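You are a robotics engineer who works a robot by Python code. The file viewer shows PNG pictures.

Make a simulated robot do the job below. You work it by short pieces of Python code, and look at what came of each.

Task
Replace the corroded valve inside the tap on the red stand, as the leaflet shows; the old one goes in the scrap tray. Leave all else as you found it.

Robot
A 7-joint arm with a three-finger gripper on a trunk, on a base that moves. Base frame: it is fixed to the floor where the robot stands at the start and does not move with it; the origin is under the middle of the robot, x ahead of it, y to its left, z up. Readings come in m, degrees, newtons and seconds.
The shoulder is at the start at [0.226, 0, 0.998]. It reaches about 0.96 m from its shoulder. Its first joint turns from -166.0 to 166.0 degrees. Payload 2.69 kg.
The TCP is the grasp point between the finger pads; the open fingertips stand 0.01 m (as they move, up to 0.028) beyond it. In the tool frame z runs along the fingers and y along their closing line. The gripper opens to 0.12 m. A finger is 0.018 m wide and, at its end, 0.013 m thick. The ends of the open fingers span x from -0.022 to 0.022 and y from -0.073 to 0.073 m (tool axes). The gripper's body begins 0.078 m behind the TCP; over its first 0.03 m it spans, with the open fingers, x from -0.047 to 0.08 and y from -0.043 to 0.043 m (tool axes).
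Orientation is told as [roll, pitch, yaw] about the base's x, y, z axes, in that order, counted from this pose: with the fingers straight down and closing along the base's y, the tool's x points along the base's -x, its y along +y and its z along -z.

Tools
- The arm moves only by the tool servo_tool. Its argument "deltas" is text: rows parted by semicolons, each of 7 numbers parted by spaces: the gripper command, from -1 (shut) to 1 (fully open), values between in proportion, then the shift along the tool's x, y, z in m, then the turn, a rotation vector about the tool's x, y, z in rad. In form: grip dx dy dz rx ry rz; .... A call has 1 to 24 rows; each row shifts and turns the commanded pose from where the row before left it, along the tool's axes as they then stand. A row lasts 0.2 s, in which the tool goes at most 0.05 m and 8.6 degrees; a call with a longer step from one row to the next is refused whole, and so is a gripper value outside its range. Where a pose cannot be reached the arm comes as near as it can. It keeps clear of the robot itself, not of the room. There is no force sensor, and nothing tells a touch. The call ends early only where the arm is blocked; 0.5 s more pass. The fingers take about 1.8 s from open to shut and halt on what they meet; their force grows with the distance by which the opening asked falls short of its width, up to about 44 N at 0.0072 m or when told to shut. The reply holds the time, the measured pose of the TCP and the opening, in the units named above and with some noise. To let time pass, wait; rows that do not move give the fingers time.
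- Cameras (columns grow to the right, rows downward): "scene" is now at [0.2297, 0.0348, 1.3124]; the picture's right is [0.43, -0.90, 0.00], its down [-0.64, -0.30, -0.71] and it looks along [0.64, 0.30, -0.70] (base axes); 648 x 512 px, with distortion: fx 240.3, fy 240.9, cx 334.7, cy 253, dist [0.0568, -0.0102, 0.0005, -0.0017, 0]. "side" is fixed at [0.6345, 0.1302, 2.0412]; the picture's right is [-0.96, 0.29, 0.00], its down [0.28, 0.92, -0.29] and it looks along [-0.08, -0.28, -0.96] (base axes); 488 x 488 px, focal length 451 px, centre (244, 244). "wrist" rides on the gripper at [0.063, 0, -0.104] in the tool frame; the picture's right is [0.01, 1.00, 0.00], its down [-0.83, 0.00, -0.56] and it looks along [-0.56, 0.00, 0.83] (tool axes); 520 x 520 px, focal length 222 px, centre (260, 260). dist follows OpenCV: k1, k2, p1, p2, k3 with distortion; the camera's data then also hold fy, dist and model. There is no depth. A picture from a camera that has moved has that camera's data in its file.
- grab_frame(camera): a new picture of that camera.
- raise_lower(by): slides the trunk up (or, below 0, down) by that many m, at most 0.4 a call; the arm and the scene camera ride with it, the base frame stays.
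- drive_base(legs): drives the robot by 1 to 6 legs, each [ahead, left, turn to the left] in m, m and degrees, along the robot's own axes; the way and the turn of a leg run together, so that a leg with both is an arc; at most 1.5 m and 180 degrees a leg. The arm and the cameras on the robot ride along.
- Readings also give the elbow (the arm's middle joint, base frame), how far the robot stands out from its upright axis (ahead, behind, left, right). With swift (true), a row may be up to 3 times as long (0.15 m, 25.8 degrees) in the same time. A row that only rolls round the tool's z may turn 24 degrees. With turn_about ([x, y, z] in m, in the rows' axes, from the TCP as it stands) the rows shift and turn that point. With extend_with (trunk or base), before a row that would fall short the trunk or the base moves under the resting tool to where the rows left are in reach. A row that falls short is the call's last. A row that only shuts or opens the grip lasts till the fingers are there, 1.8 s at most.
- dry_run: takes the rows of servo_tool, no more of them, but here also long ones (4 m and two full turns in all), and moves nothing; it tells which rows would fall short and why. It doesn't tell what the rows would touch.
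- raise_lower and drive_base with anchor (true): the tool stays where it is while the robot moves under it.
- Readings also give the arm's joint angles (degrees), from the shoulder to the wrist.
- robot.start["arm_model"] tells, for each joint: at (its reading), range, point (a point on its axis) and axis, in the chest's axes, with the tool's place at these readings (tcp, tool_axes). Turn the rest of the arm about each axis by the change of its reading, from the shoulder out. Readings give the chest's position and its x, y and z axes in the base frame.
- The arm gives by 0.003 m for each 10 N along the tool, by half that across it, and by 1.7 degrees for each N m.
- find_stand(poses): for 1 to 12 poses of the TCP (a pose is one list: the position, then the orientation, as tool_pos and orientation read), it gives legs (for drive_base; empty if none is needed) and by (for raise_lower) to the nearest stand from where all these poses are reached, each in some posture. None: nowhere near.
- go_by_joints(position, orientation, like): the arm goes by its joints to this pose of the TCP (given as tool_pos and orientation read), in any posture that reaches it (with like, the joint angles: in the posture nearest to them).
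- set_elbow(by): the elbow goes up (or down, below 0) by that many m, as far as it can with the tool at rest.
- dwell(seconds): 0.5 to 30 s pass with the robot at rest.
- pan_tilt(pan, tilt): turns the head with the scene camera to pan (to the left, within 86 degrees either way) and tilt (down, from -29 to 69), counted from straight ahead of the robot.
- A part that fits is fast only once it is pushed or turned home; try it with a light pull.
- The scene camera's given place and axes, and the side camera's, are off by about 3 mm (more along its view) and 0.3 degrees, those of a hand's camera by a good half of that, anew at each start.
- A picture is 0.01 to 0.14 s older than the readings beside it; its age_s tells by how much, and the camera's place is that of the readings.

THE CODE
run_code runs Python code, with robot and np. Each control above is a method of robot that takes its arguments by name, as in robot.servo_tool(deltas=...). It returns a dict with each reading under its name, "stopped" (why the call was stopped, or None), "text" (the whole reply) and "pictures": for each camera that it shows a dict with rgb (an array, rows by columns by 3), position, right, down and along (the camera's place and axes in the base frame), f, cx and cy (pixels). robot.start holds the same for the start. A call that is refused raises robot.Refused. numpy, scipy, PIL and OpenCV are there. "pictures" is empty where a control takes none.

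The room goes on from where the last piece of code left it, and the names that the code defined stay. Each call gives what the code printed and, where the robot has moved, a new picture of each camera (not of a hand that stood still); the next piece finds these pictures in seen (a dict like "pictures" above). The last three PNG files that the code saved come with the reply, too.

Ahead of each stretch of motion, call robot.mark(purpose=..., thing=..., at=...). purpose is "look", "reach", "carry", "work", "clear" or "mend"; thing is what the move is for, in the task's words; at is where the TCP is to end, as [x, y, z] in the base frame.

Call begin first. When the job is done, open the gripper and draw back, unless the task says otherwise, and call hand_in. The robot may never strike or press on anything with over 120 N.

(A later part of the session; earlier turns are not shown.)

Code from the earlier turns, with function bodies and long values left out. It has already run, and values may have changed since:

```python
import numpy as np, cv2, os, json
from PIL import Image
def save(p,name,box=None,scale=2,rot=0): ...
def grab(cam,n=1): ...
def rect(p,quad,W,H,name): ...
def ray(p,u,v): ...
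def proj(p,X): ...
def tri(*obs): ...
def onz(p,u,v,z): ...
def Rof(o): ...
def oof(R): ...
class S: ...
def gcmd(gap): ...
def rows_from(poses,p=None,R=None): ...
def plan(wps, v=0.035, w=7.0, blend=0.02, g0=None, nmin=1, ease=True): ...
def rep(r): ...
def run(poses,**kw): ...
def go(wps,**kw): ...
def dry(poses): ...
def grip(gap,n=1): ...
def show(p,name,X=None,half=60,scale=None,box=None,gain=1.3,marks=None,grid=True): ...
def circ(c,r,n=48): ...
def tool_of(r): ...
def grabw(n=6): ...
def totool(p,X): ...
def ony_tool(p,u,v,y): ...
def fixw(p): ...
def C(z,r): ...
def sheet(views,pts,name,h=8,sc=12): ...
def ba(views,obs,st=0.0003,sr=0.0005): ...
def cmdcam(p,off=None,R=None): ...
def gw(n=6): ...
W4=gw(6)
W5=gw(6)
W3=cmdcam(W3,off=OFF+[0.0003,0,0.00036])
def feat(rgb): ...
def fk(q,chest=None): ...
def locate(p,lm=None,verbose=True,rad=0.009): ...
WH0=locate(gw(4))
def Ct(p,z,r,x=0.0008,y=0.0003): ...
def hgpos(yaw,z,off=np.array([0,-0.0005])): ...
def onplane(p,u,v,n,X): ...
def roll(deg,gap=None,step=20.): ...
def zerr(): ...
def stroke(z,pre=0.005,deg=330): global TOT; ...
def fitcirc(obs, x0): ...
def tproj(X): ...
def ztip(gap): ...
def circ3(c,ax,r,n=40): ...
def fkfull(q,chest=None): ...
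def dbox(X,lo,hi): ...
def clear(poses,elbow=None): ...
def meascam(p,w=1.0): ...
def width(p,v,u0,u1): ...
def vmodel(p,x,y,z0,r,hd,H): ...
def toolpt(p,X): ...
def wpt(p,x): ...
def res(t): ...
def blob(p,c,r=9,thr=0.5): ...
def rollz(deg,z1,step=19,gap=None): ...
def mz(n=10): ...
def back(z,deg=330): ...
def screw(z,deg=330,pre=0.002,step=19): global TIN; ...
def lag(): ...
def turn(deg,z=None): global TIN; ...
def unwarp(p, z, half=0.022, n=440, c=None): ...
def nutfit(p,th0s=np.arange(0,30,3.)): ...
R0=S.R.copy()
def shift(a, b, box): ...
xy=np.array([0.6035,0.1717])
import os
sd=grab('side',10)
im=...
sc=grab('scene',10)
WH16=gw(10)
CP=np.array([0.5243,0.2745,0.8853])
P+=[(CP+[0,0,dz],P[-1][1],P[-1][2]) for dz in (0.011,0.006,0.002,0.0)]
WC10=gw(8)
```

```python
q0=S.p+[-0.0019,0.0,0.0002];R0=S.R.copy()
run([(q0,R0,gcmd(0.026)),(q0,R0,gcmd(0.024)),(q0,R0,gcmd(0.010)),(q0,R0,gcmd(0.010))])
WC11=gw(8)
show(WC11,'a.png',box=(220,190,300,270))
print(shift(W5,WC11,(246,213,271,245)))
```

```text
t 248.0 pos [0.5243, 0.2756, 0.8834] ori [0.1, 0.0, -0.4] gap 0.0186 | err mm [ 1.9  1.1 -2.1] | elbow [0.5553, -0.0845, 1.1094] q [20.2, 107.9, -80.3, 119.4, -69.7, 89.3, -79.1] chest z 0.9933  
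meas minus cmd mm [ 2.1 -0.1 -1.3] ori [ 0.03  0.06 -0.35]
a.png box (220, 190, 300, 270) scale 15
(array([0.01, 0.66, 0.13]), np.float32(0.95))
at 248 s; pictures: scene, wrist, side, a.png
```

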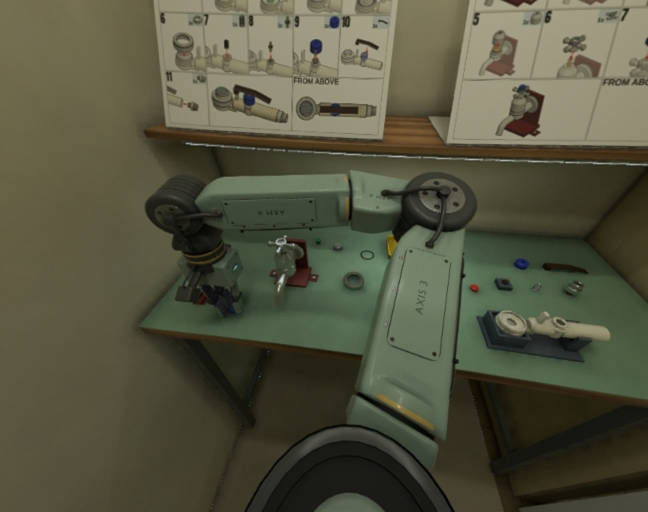

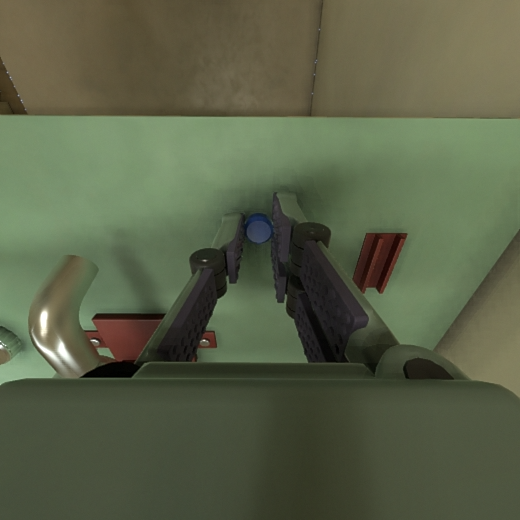

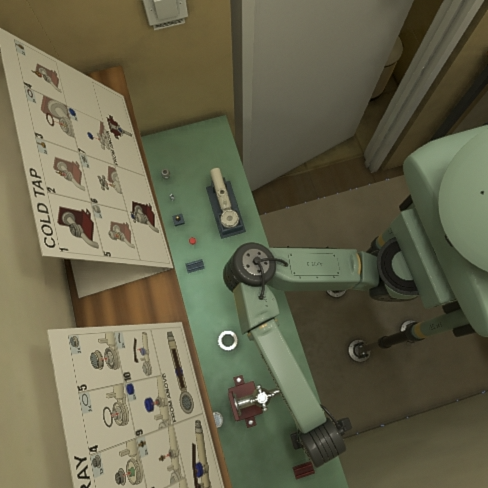

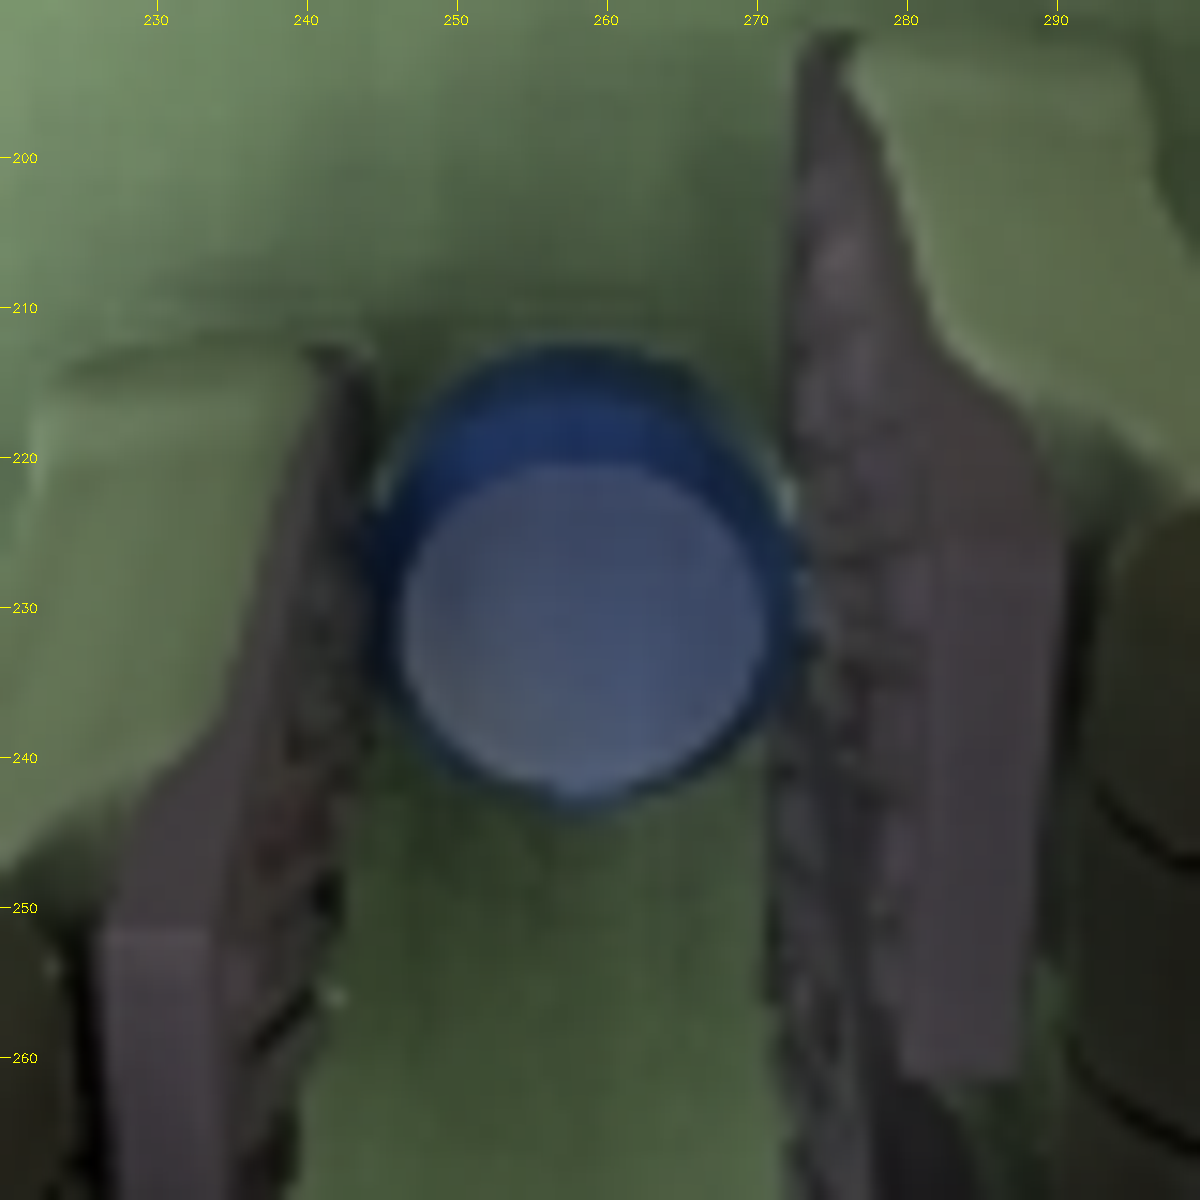

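```python
robot.mark(purpose="carry", thing="blue cap (into the handle)", at=[0.603,0.172,1.027])
CG=np.array([0.6028,0.1717,1.0268])
P=plan([(S.p+[0,0,0.07],None,None),(np.array([0.555,0.235,1.058]),None,None),(CG+[0,0,0.035],None,None),(CG+[0,0,0.022],None,None)],v=0.03,blend=0.022)
P+=[(CG+[0,0,dz],P[-1][1],P[-1][2]) for dz in (0.017,0.013,0.010,0.008)]
for p,R,g in P: print(p.round(4))
run(P)
WC12=gw(8);q=locate(WC12);qc=locate(W3);qc4=locate(W4)
show(q,'a.png',box=(220,190,300,270))
print(shift(W3,WC12,(247,216,270,241)),shift(W4,WC12,(247,216,270,241)))
```

```text
[0.5224 0.2745 0.895 ]
[0.5224 0.2745 0.9154]
[0.5227 0.2742 0.9424]
[0.5266 0.2694 0.9681]
[0.5342 0.2602 0.9925]
[0.5419 0.2509 1.0168]
[0.5496 0.2415 1.041 ]
[0.5606 0.2275 1.0566]
[0.5763 0.2068 1.0597]
[0.5926 0.1851 1.061 ]
[0.6026 0.172  1.0579]
[0.6028 0.1717 1.0488]
[0.6028 0.1717 1.0438]
[0.6028 0.1717 1.0398]
[0.6028 0.1717 1.0368]
[0.6028 0.1717 1.0348]
t 251.5 pos [0.6041, 0.1717, 1.0327] ori [0.1, 0.0, -0.4] gap 0.0186 | err mm [ 1.3  0.  -2.1] | elbow [0.5172, -0.1517, 1.1359] q [33.5, 111.5, -63.6, 104.1, -61.3, 108.1, -99.2] chest z 0.9932  
meas minus cmd mm [ 1.5  0.1 -1.7] ori [ 0.06 -0.09 -0.3 ]
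['baseN+', 'baseN-', 'tabN-', 'tab+', 'rackN-', 'rackN+', 'rackF-', 'oring'] shift mm [ 0.9  -0.19 -1.39] rot [ 0.06  0.02 -0.06] rms px 0.15 TCP [0.6033 0.1705 1.034 ]
['baseN+', 'baseN-', 'tabN-', 'tab+', 'rackN-', 'rackN+', 'rackF-', 'oring'] shift mm [-0.08 -0.17 -0.23] rot [ 0.04  0.02 -0.03] rms px 0.12 TCP [0.6027 0.1705 1.0275]
['baseN+', 'baseN-', 'tabN-', 'tab+', 'rackN-', 'rackN+', 'rackF-', 'oring'] shift mm [-1.43 -0.3   0.34] rot [0.03 0.02 0.02] rms px 0.14 TCP [0.6011 0.1704 1.0417]
a.png box (220, 190, 300, 270) scale 15
(array([0.01, 0.55, 0.36]), np.float32(0.94)) (array([0.06, 0.44, 0.5 ]), np.float32(0.81))
at 252 s; pictures: scene, wrist, side, a.png
```

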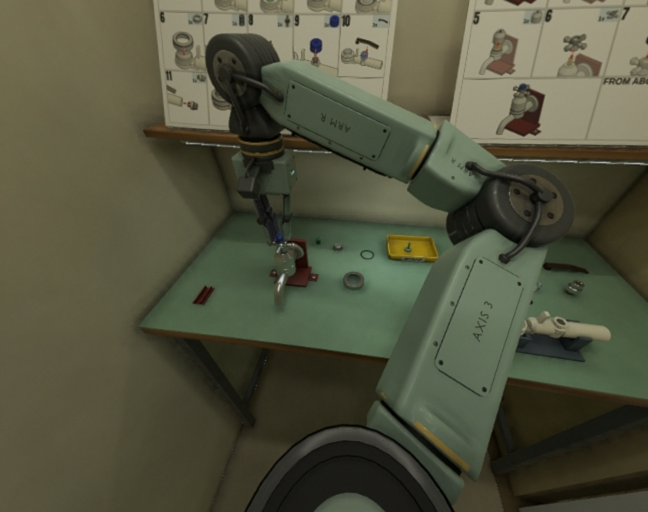

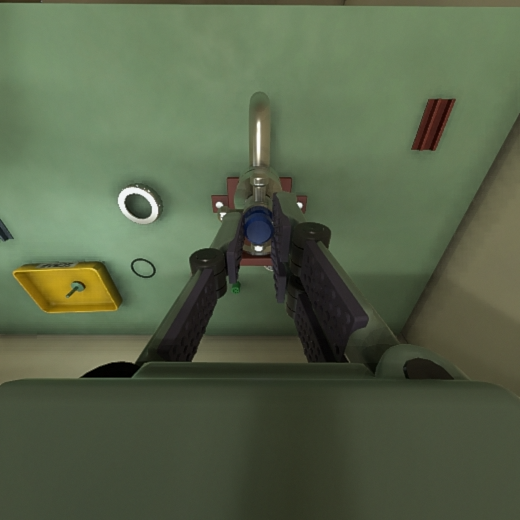

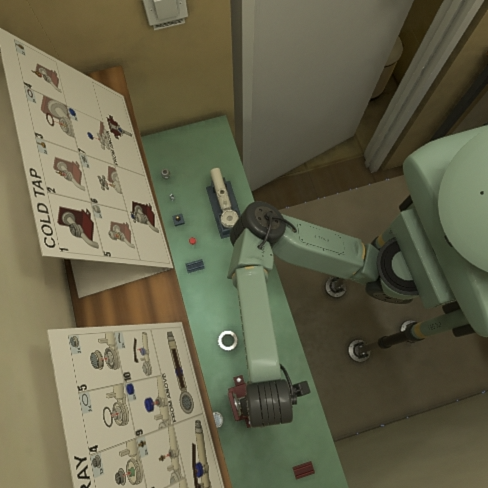

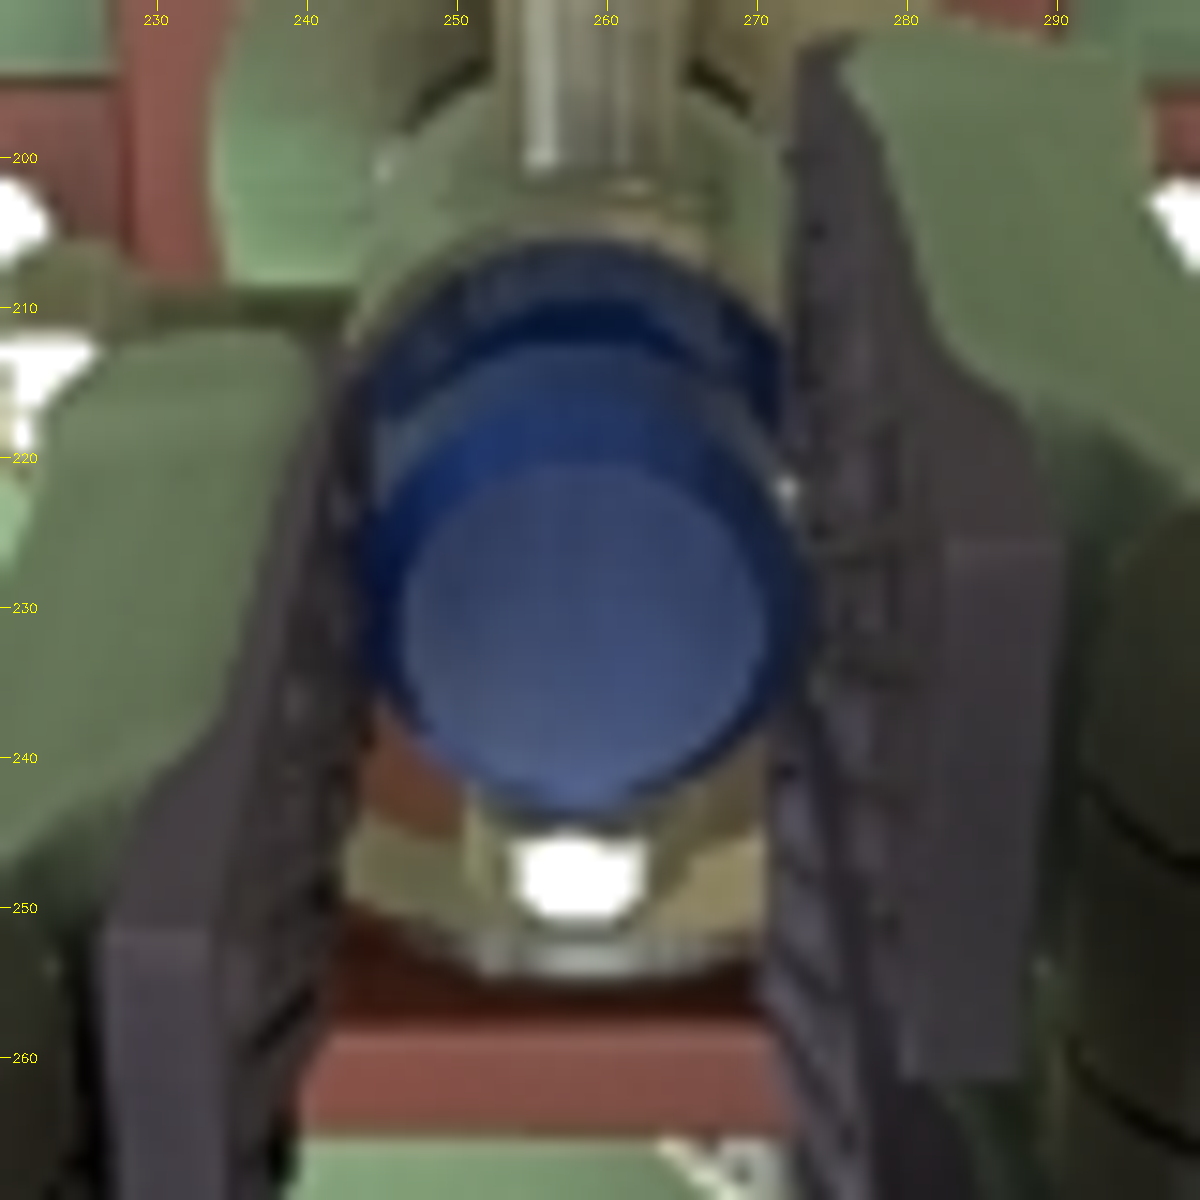

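```python
xy=np.array([0.6023,0.1718])
run([(np.r_[xy,z],R0,S.g) for z in (1.0335,1.0325)])
WC13=gw(8);q=locate(WC13)
```

```text
t 252.4 pos [0.605, 0.172, 1.0309] ori [0.1, 0.0, -0.4] gap 0.0186 | err mm [ 2.7  0.2 -1.6] | elbow [0.5173, -0.1563, 1.1403] q [33.6, 111.4, -63.6, 104.4, -61.3, 108.0, -99.1] chest z 0.9932  
meas minus cmd mm [ 1.6 -0.8  0.1] ori [-0.03  0.02 -0.37]
['baseN+', 'baseN-', 'tabN-', 'tab+', 'rackN-', 'rackN+', 'rackF-', 'oring'] shift mm [ 0.96  0.07 -0.24] rot [ 0.07  0.02 -0.05] rms px 0.16 TCP [0.6029 0.1709 1.0329]
at 252 s; pictures: scene, wrist, side
```

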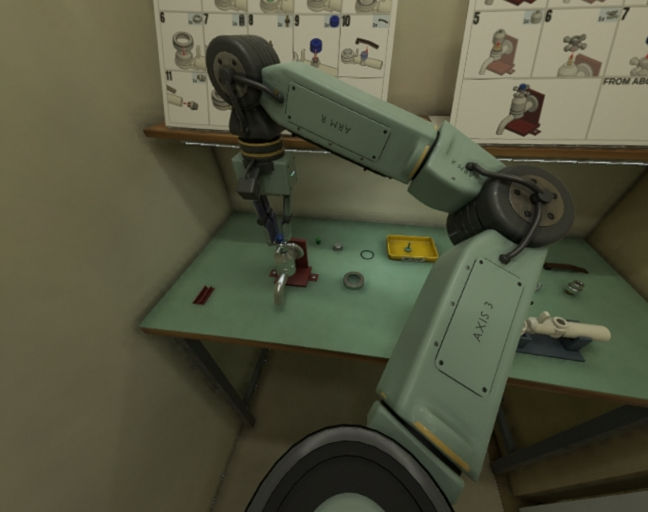

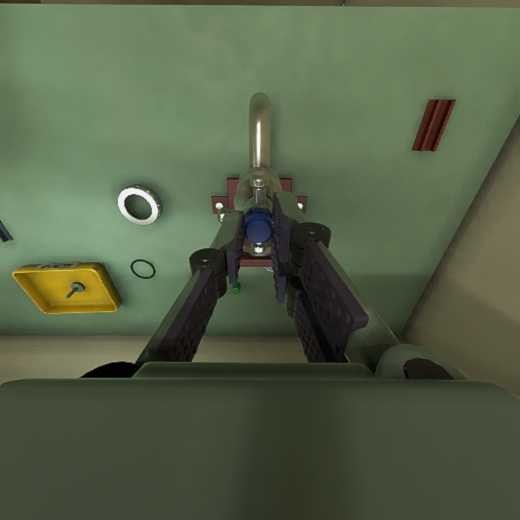

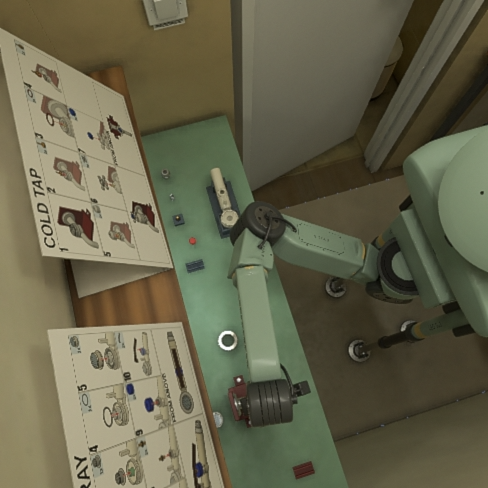

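```python
robot.mark(purpose="work", thing="blue cap (press home)", at=[0.602,0.172,1.027])
xy=np.array([0.6020,0.1716])
run([(np.r_[xy,z],R0,S.g) for z in (1.031,1.029,1.027,1.025,1.0235,1.0225)])
WC14=gw(10);q=locate(WC14)
show(q,'a.png',box=(220,190,300,270))
print(shift(W3,WC14,(247,216,270,241)),shift(W3,WC14,(246,190,270,210)))
```

```text
t 253.6 pos [0.6034, 0.173, 1.0266] ori [0.3, -0.3, -0.4] gap 0.0186 | err mm [1.4 1.4 4.1] | elbow [0.5187, -0.1569, 1.1353] q [33.7, 110.9, -63.9, 105.3, -61.8, 107.4, -98.8] chest z 0.9935  
meas minus cmd mm [0.3 1.1 3.7] ori [ 0.26 -0.13 -0.33]
['baseN+', 'baseN-', 'tabN-', 'tab+', 'rackN-', 'rackN+', 'rackF-', 'oring'] shift mm [ 0.85 -0.41  3.91] rot [ 0.01 -0.   -0.06] rms px 0.16 TCP [0.6025 0.1702 1.027 ]
a.png box (220, 190, 300, 270) scale 15
(array([-0.01,  0.58, -0.22]), np.float32(0.97)) (array([-0.26,  0.63,  0.06]), np.float32(0.85))
at 254 s; pictures: scene, wrist, side, a.png
```

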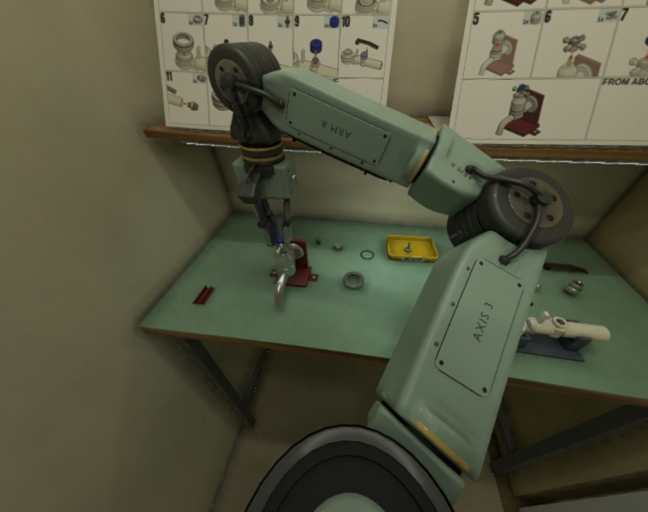

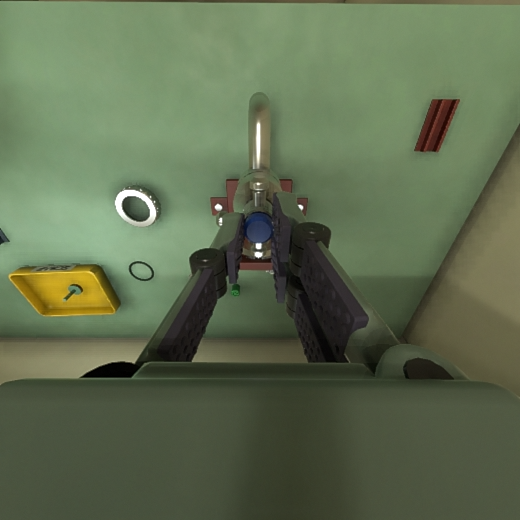

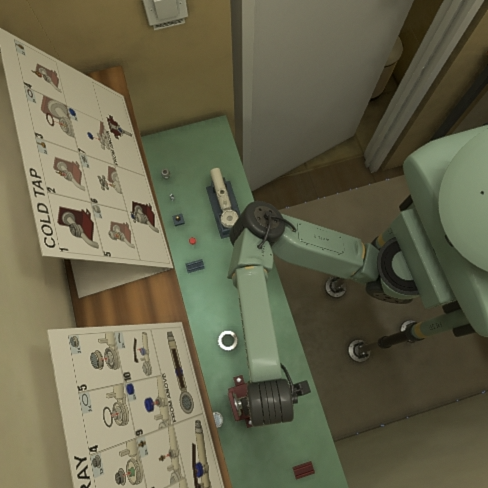

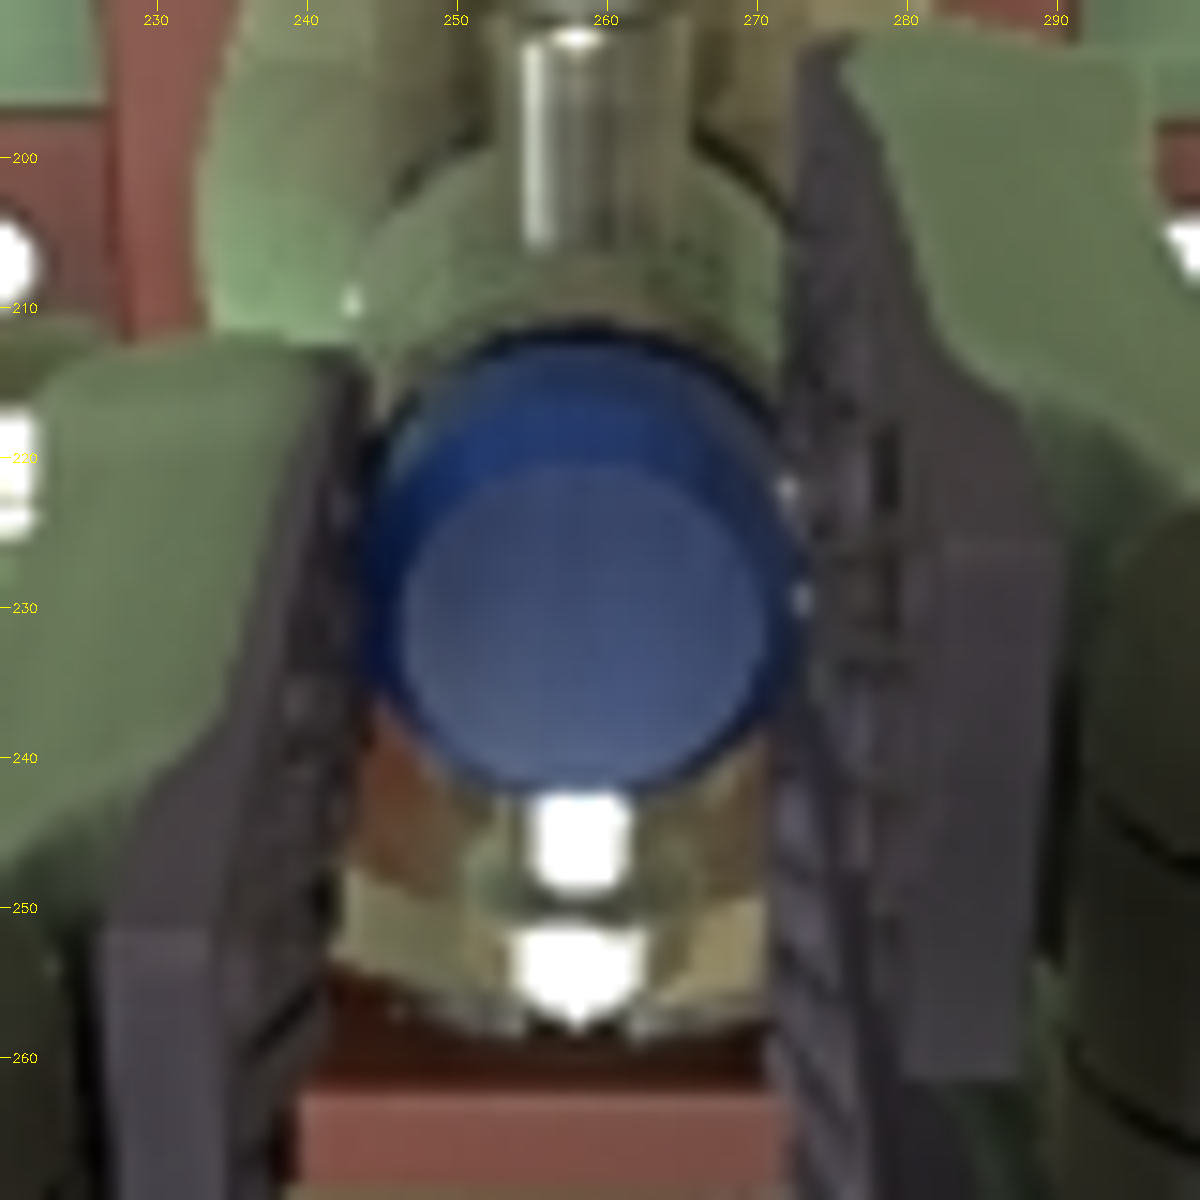

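```python
robot.mark(purpose="work", thing="blue cap (light pull to try it)", at=[0.602,0.172,1.027])
run([(np.r_[xy,z],R0,S.g) for z in (1.0255,1.0275,1.0284)])
WC15=gw(10);q=locate(WC15)
print(shift(WC14,WC15,(247,216,270,241)),shift(WC14,WC15,(246,190,270,210)))
show(q,'a.png',box=(220,190,300,270))
```

```text
t 254.5 pos [0.6037, 0.1731, 1.0267] ori [0.1, 0.0, -0.4] gap 0.0186 | err mm [ 1.7  1.5 -1.7] | elbow [0.5187, -0.1569, 1.1353] q [33.7, 111.0, -63.9, 105.0, -61.6, 107.6, -98.9] chest z 0.993  
meas minus cmd mm [ 1.2  1.1 -2.2] ori [ 0.09  0.08 -0.38]
['baseN+', 'baseN-', 'tabN-', 'tab+', 'rackN-', 'rackN+', 'rackF-', 'oring'] shift mm [ 0.94 -0.15 -1.7 ] rot [0.03 0.01 0.  ] rms px 0.13 TCP [0.6025 0.1705 1.0273]
(array([ 0.01, -0.04,  0.01]), np.float32(0.99)) (array([ 0.01, -0.14, -0.01]), np.float32(0.98))
a.png box (220, 190, 300, 270) scale 15
at 255 s; pictures: scene, wrist, side, a.png
```

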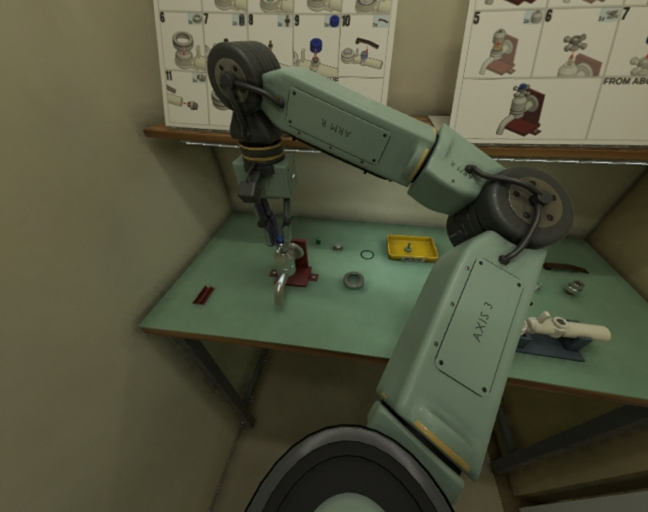

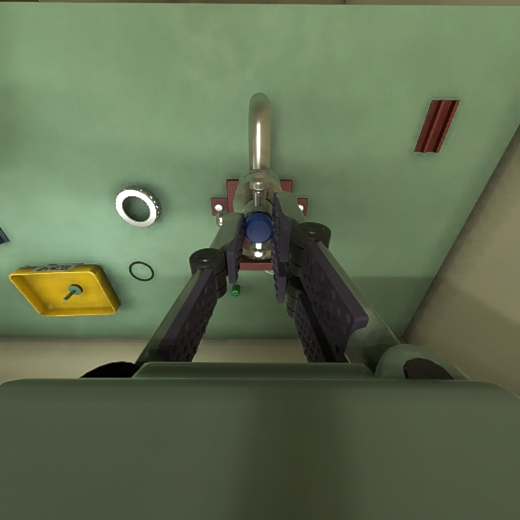

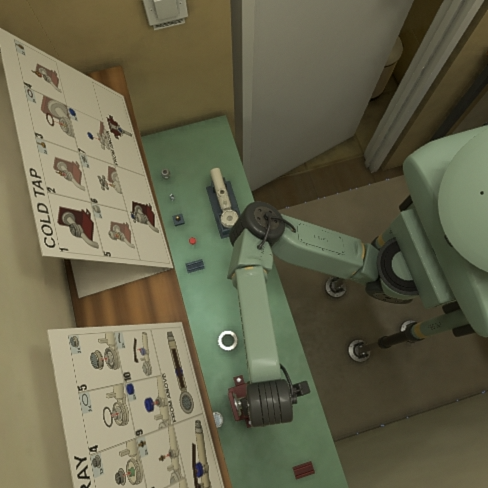

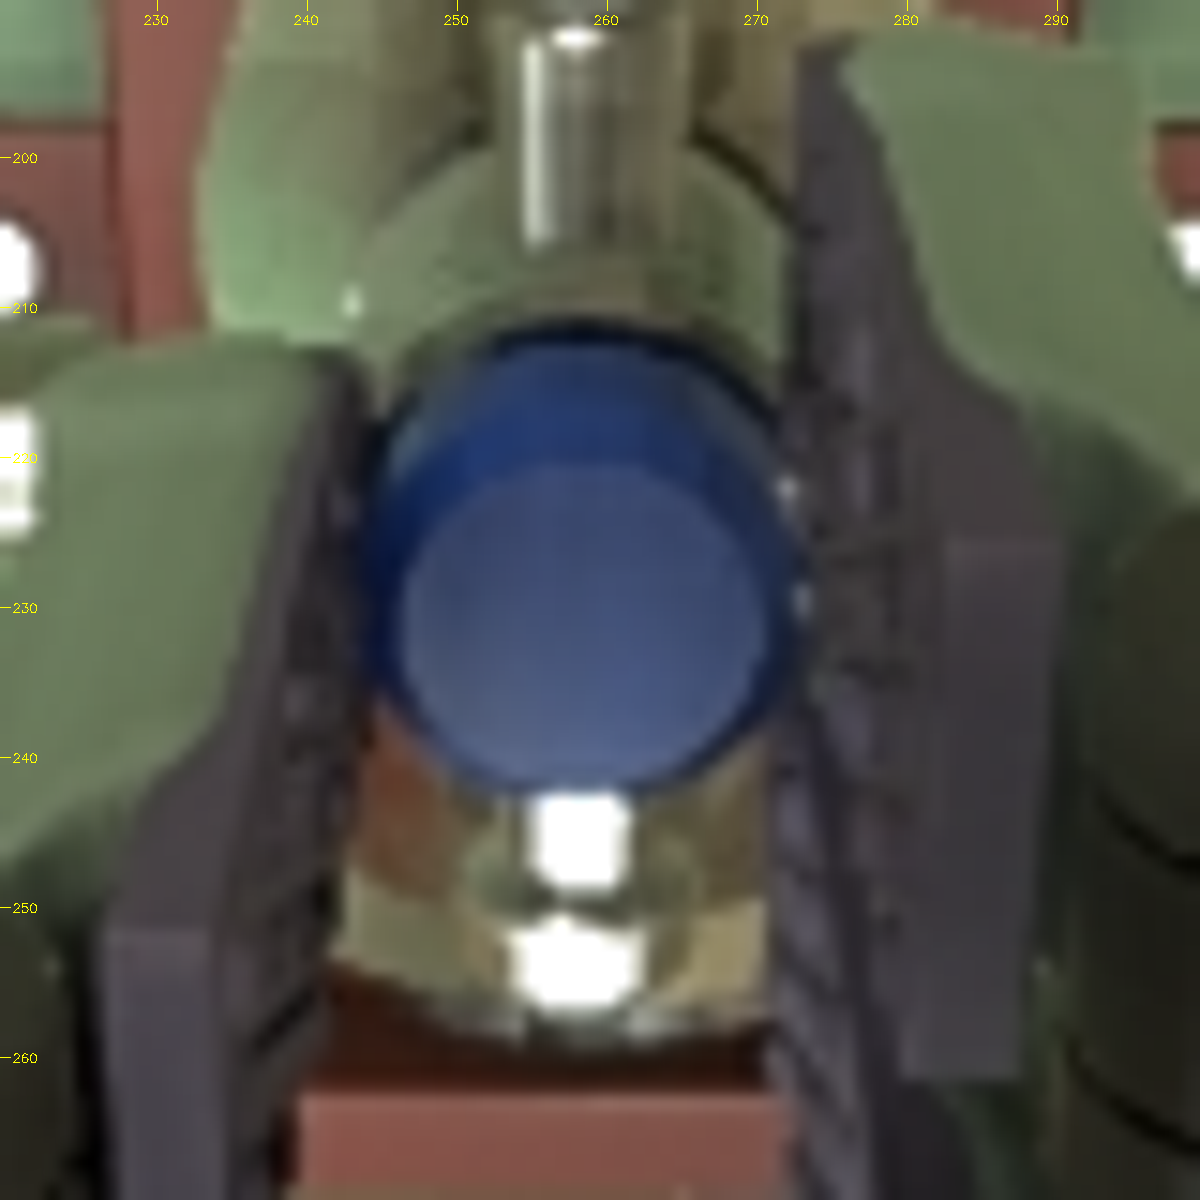

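```python
robot.mark(purpose="clear", thing="tap", at=[0.49,0.15,1.10])
run([(np.r_[xy,1.0275],R0,gcmd(0.022)),(np.r_[xy,1.0278],R0,gcmd(0.03))])
go([(np.r_[xy,1.07],None,0.05),(np.array([0.49,0.15,1.10]),None,0.12)],v=0.022,blend=0.02)
WF=gw(8);SF=grab('scene',8);DF=grab('side',8)
show(WF,'a.png',X=[0.6027,0.171,0.96],half=75)
show(SF,'b.png',box=(180,215,620,365),scale=3,grid=False)
show(DF,'c.png',X=[0.6027,0.171,0.96],half=50)
```

```text
t 255.5 pos [0.6033, 0.1731, 1.0269] ori [0.1, 0.1, -0.4] gap 0.0296 | err mm [ 1.3  1.5 -0.9] | elbow [0.5187, -0.1569, 1.1353] q [33.7, 111.0, -63.9, 105.1, -61.6, 107.6, -98.8] chest z 0.9932  
t 257.9 pos [0.4905, 0.1512, 1.0974] ori [0.0, 0.1, -0.4] gap 0.1201 | err mm [ 0.5  1.2 -2.6] | elbow [0.4818, -0.1762, 1.1796] q [39.7, 117.6, -48.7, 112.7, -45.5, 111.2, -87.4] chest z 0.993  
meas minus cmd mm [ 0.5  1.2 -2.4] ori [-0.05  0.2  -0.27]
a.png box (200, 192, 350, 342) scale 8
b.png box (180, 215, 620, 365) scale 3
c.png box (212, 345, 312, 445) scale 12
at 258 s; pictures: scene, wrist, side, a.png, b.png, c.png
```

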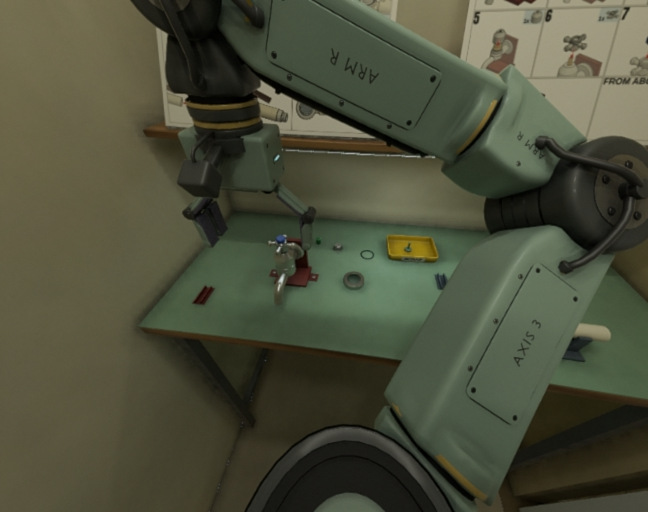

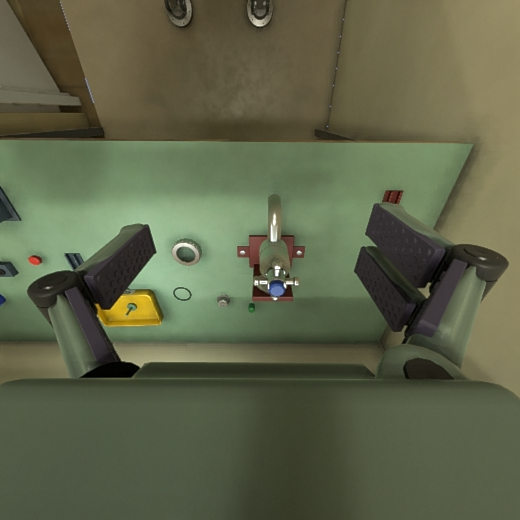

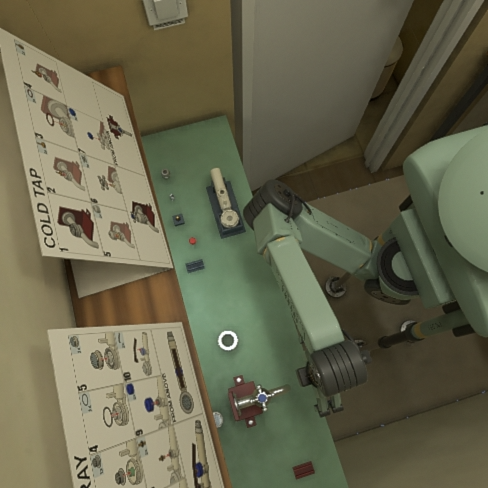

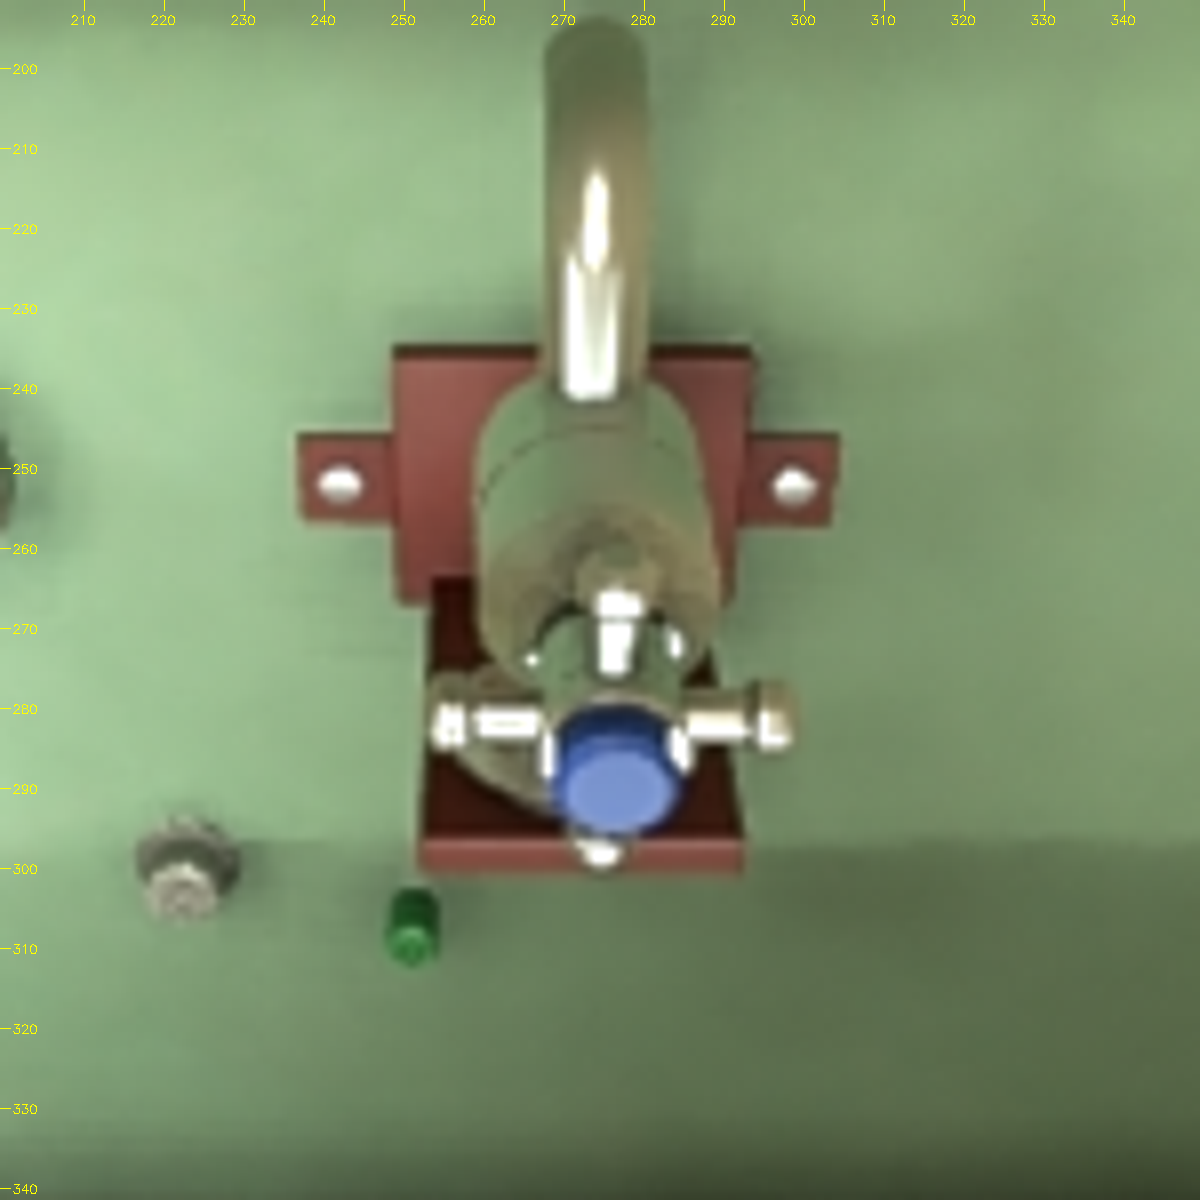

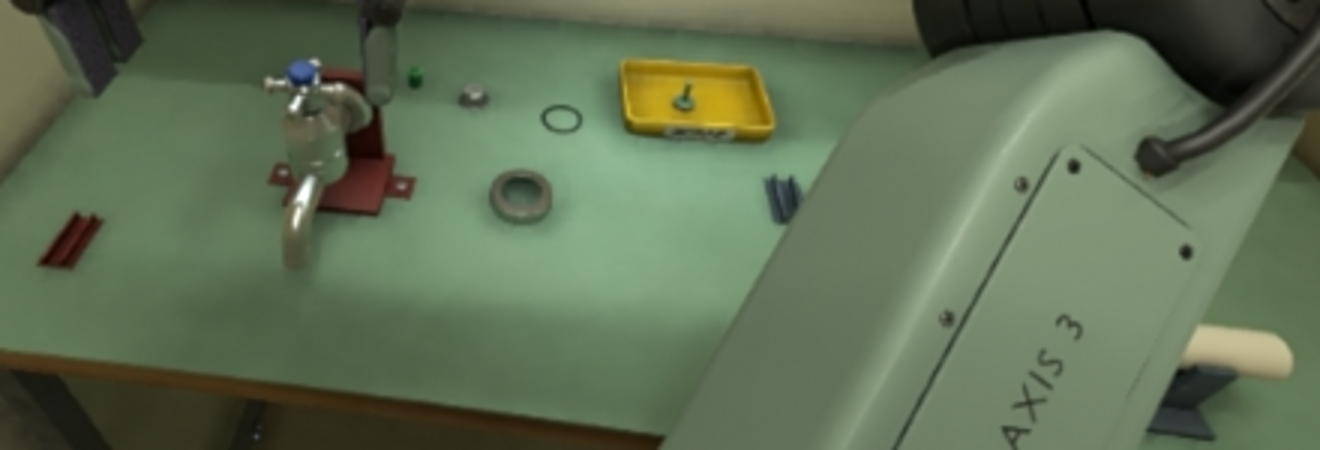

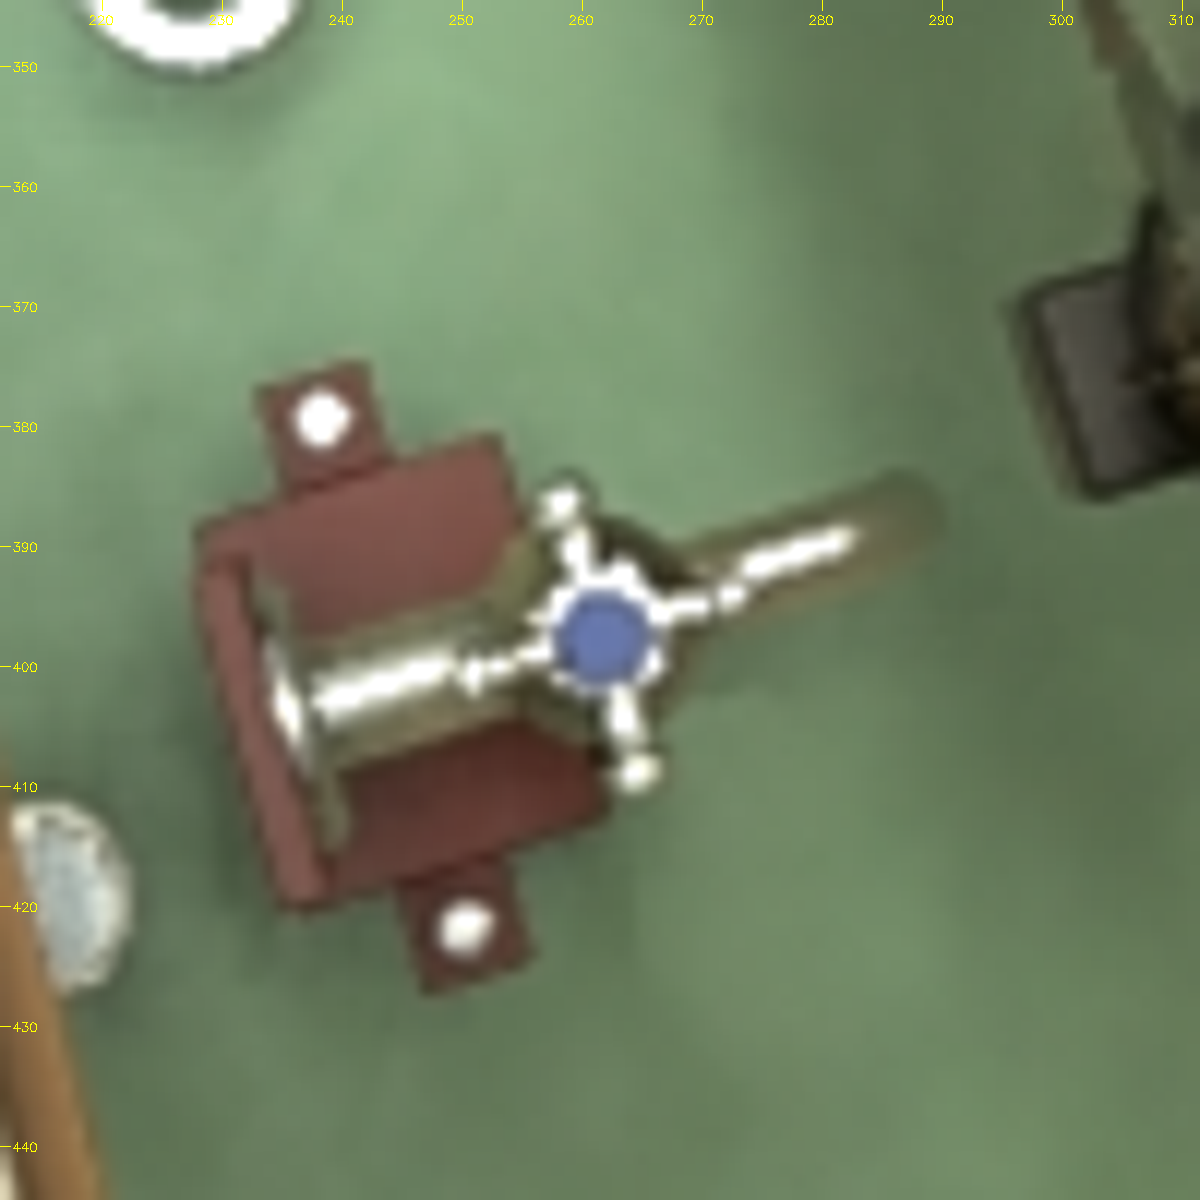

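```python
a=robot.start['pictures']['side']['rgb'];b=np.clip(DF['rgb'],0,255).astype(np.uint8)
box=(130,110,360,488)
ims=[np.array(Image.fromarray(np.clip(x.astype(float)*1.25,0,255).astype(np.uint8)).crop(box).resize((230*3,378*3),Image.BICUBIC)) for x in (a,b)]
Image.fromarray(np.hstack(ims)).save('a.png')
```

```text
at 258 s; pictures: a.png
```

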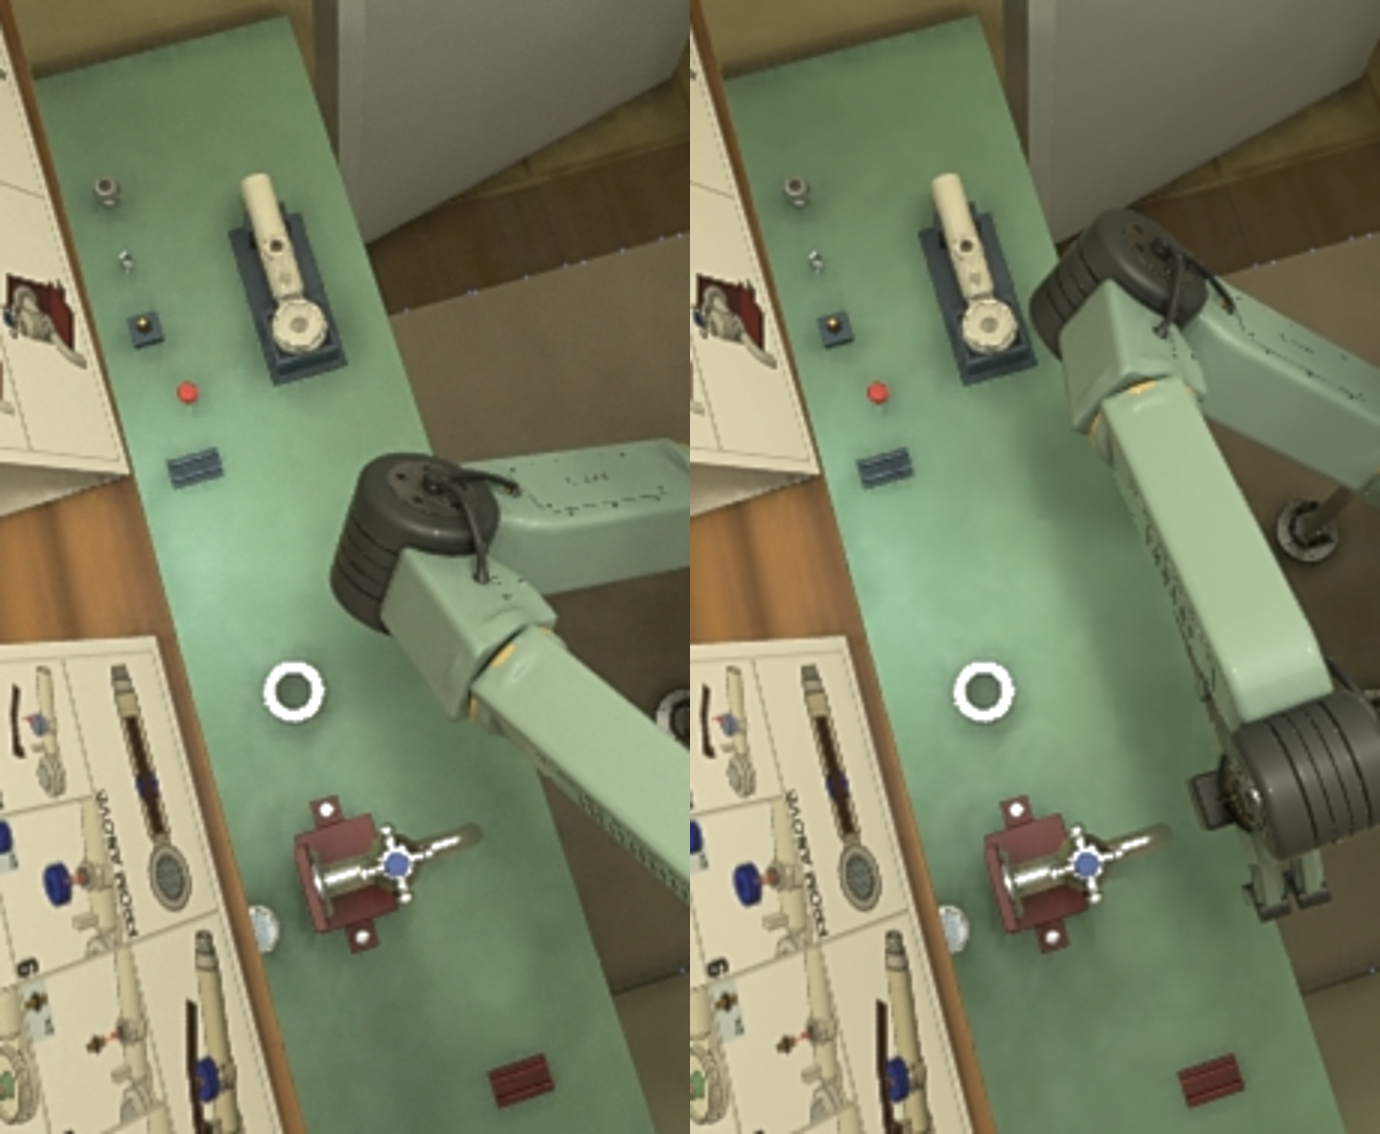

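Request:
hand_in()

```text
Handed in.
```

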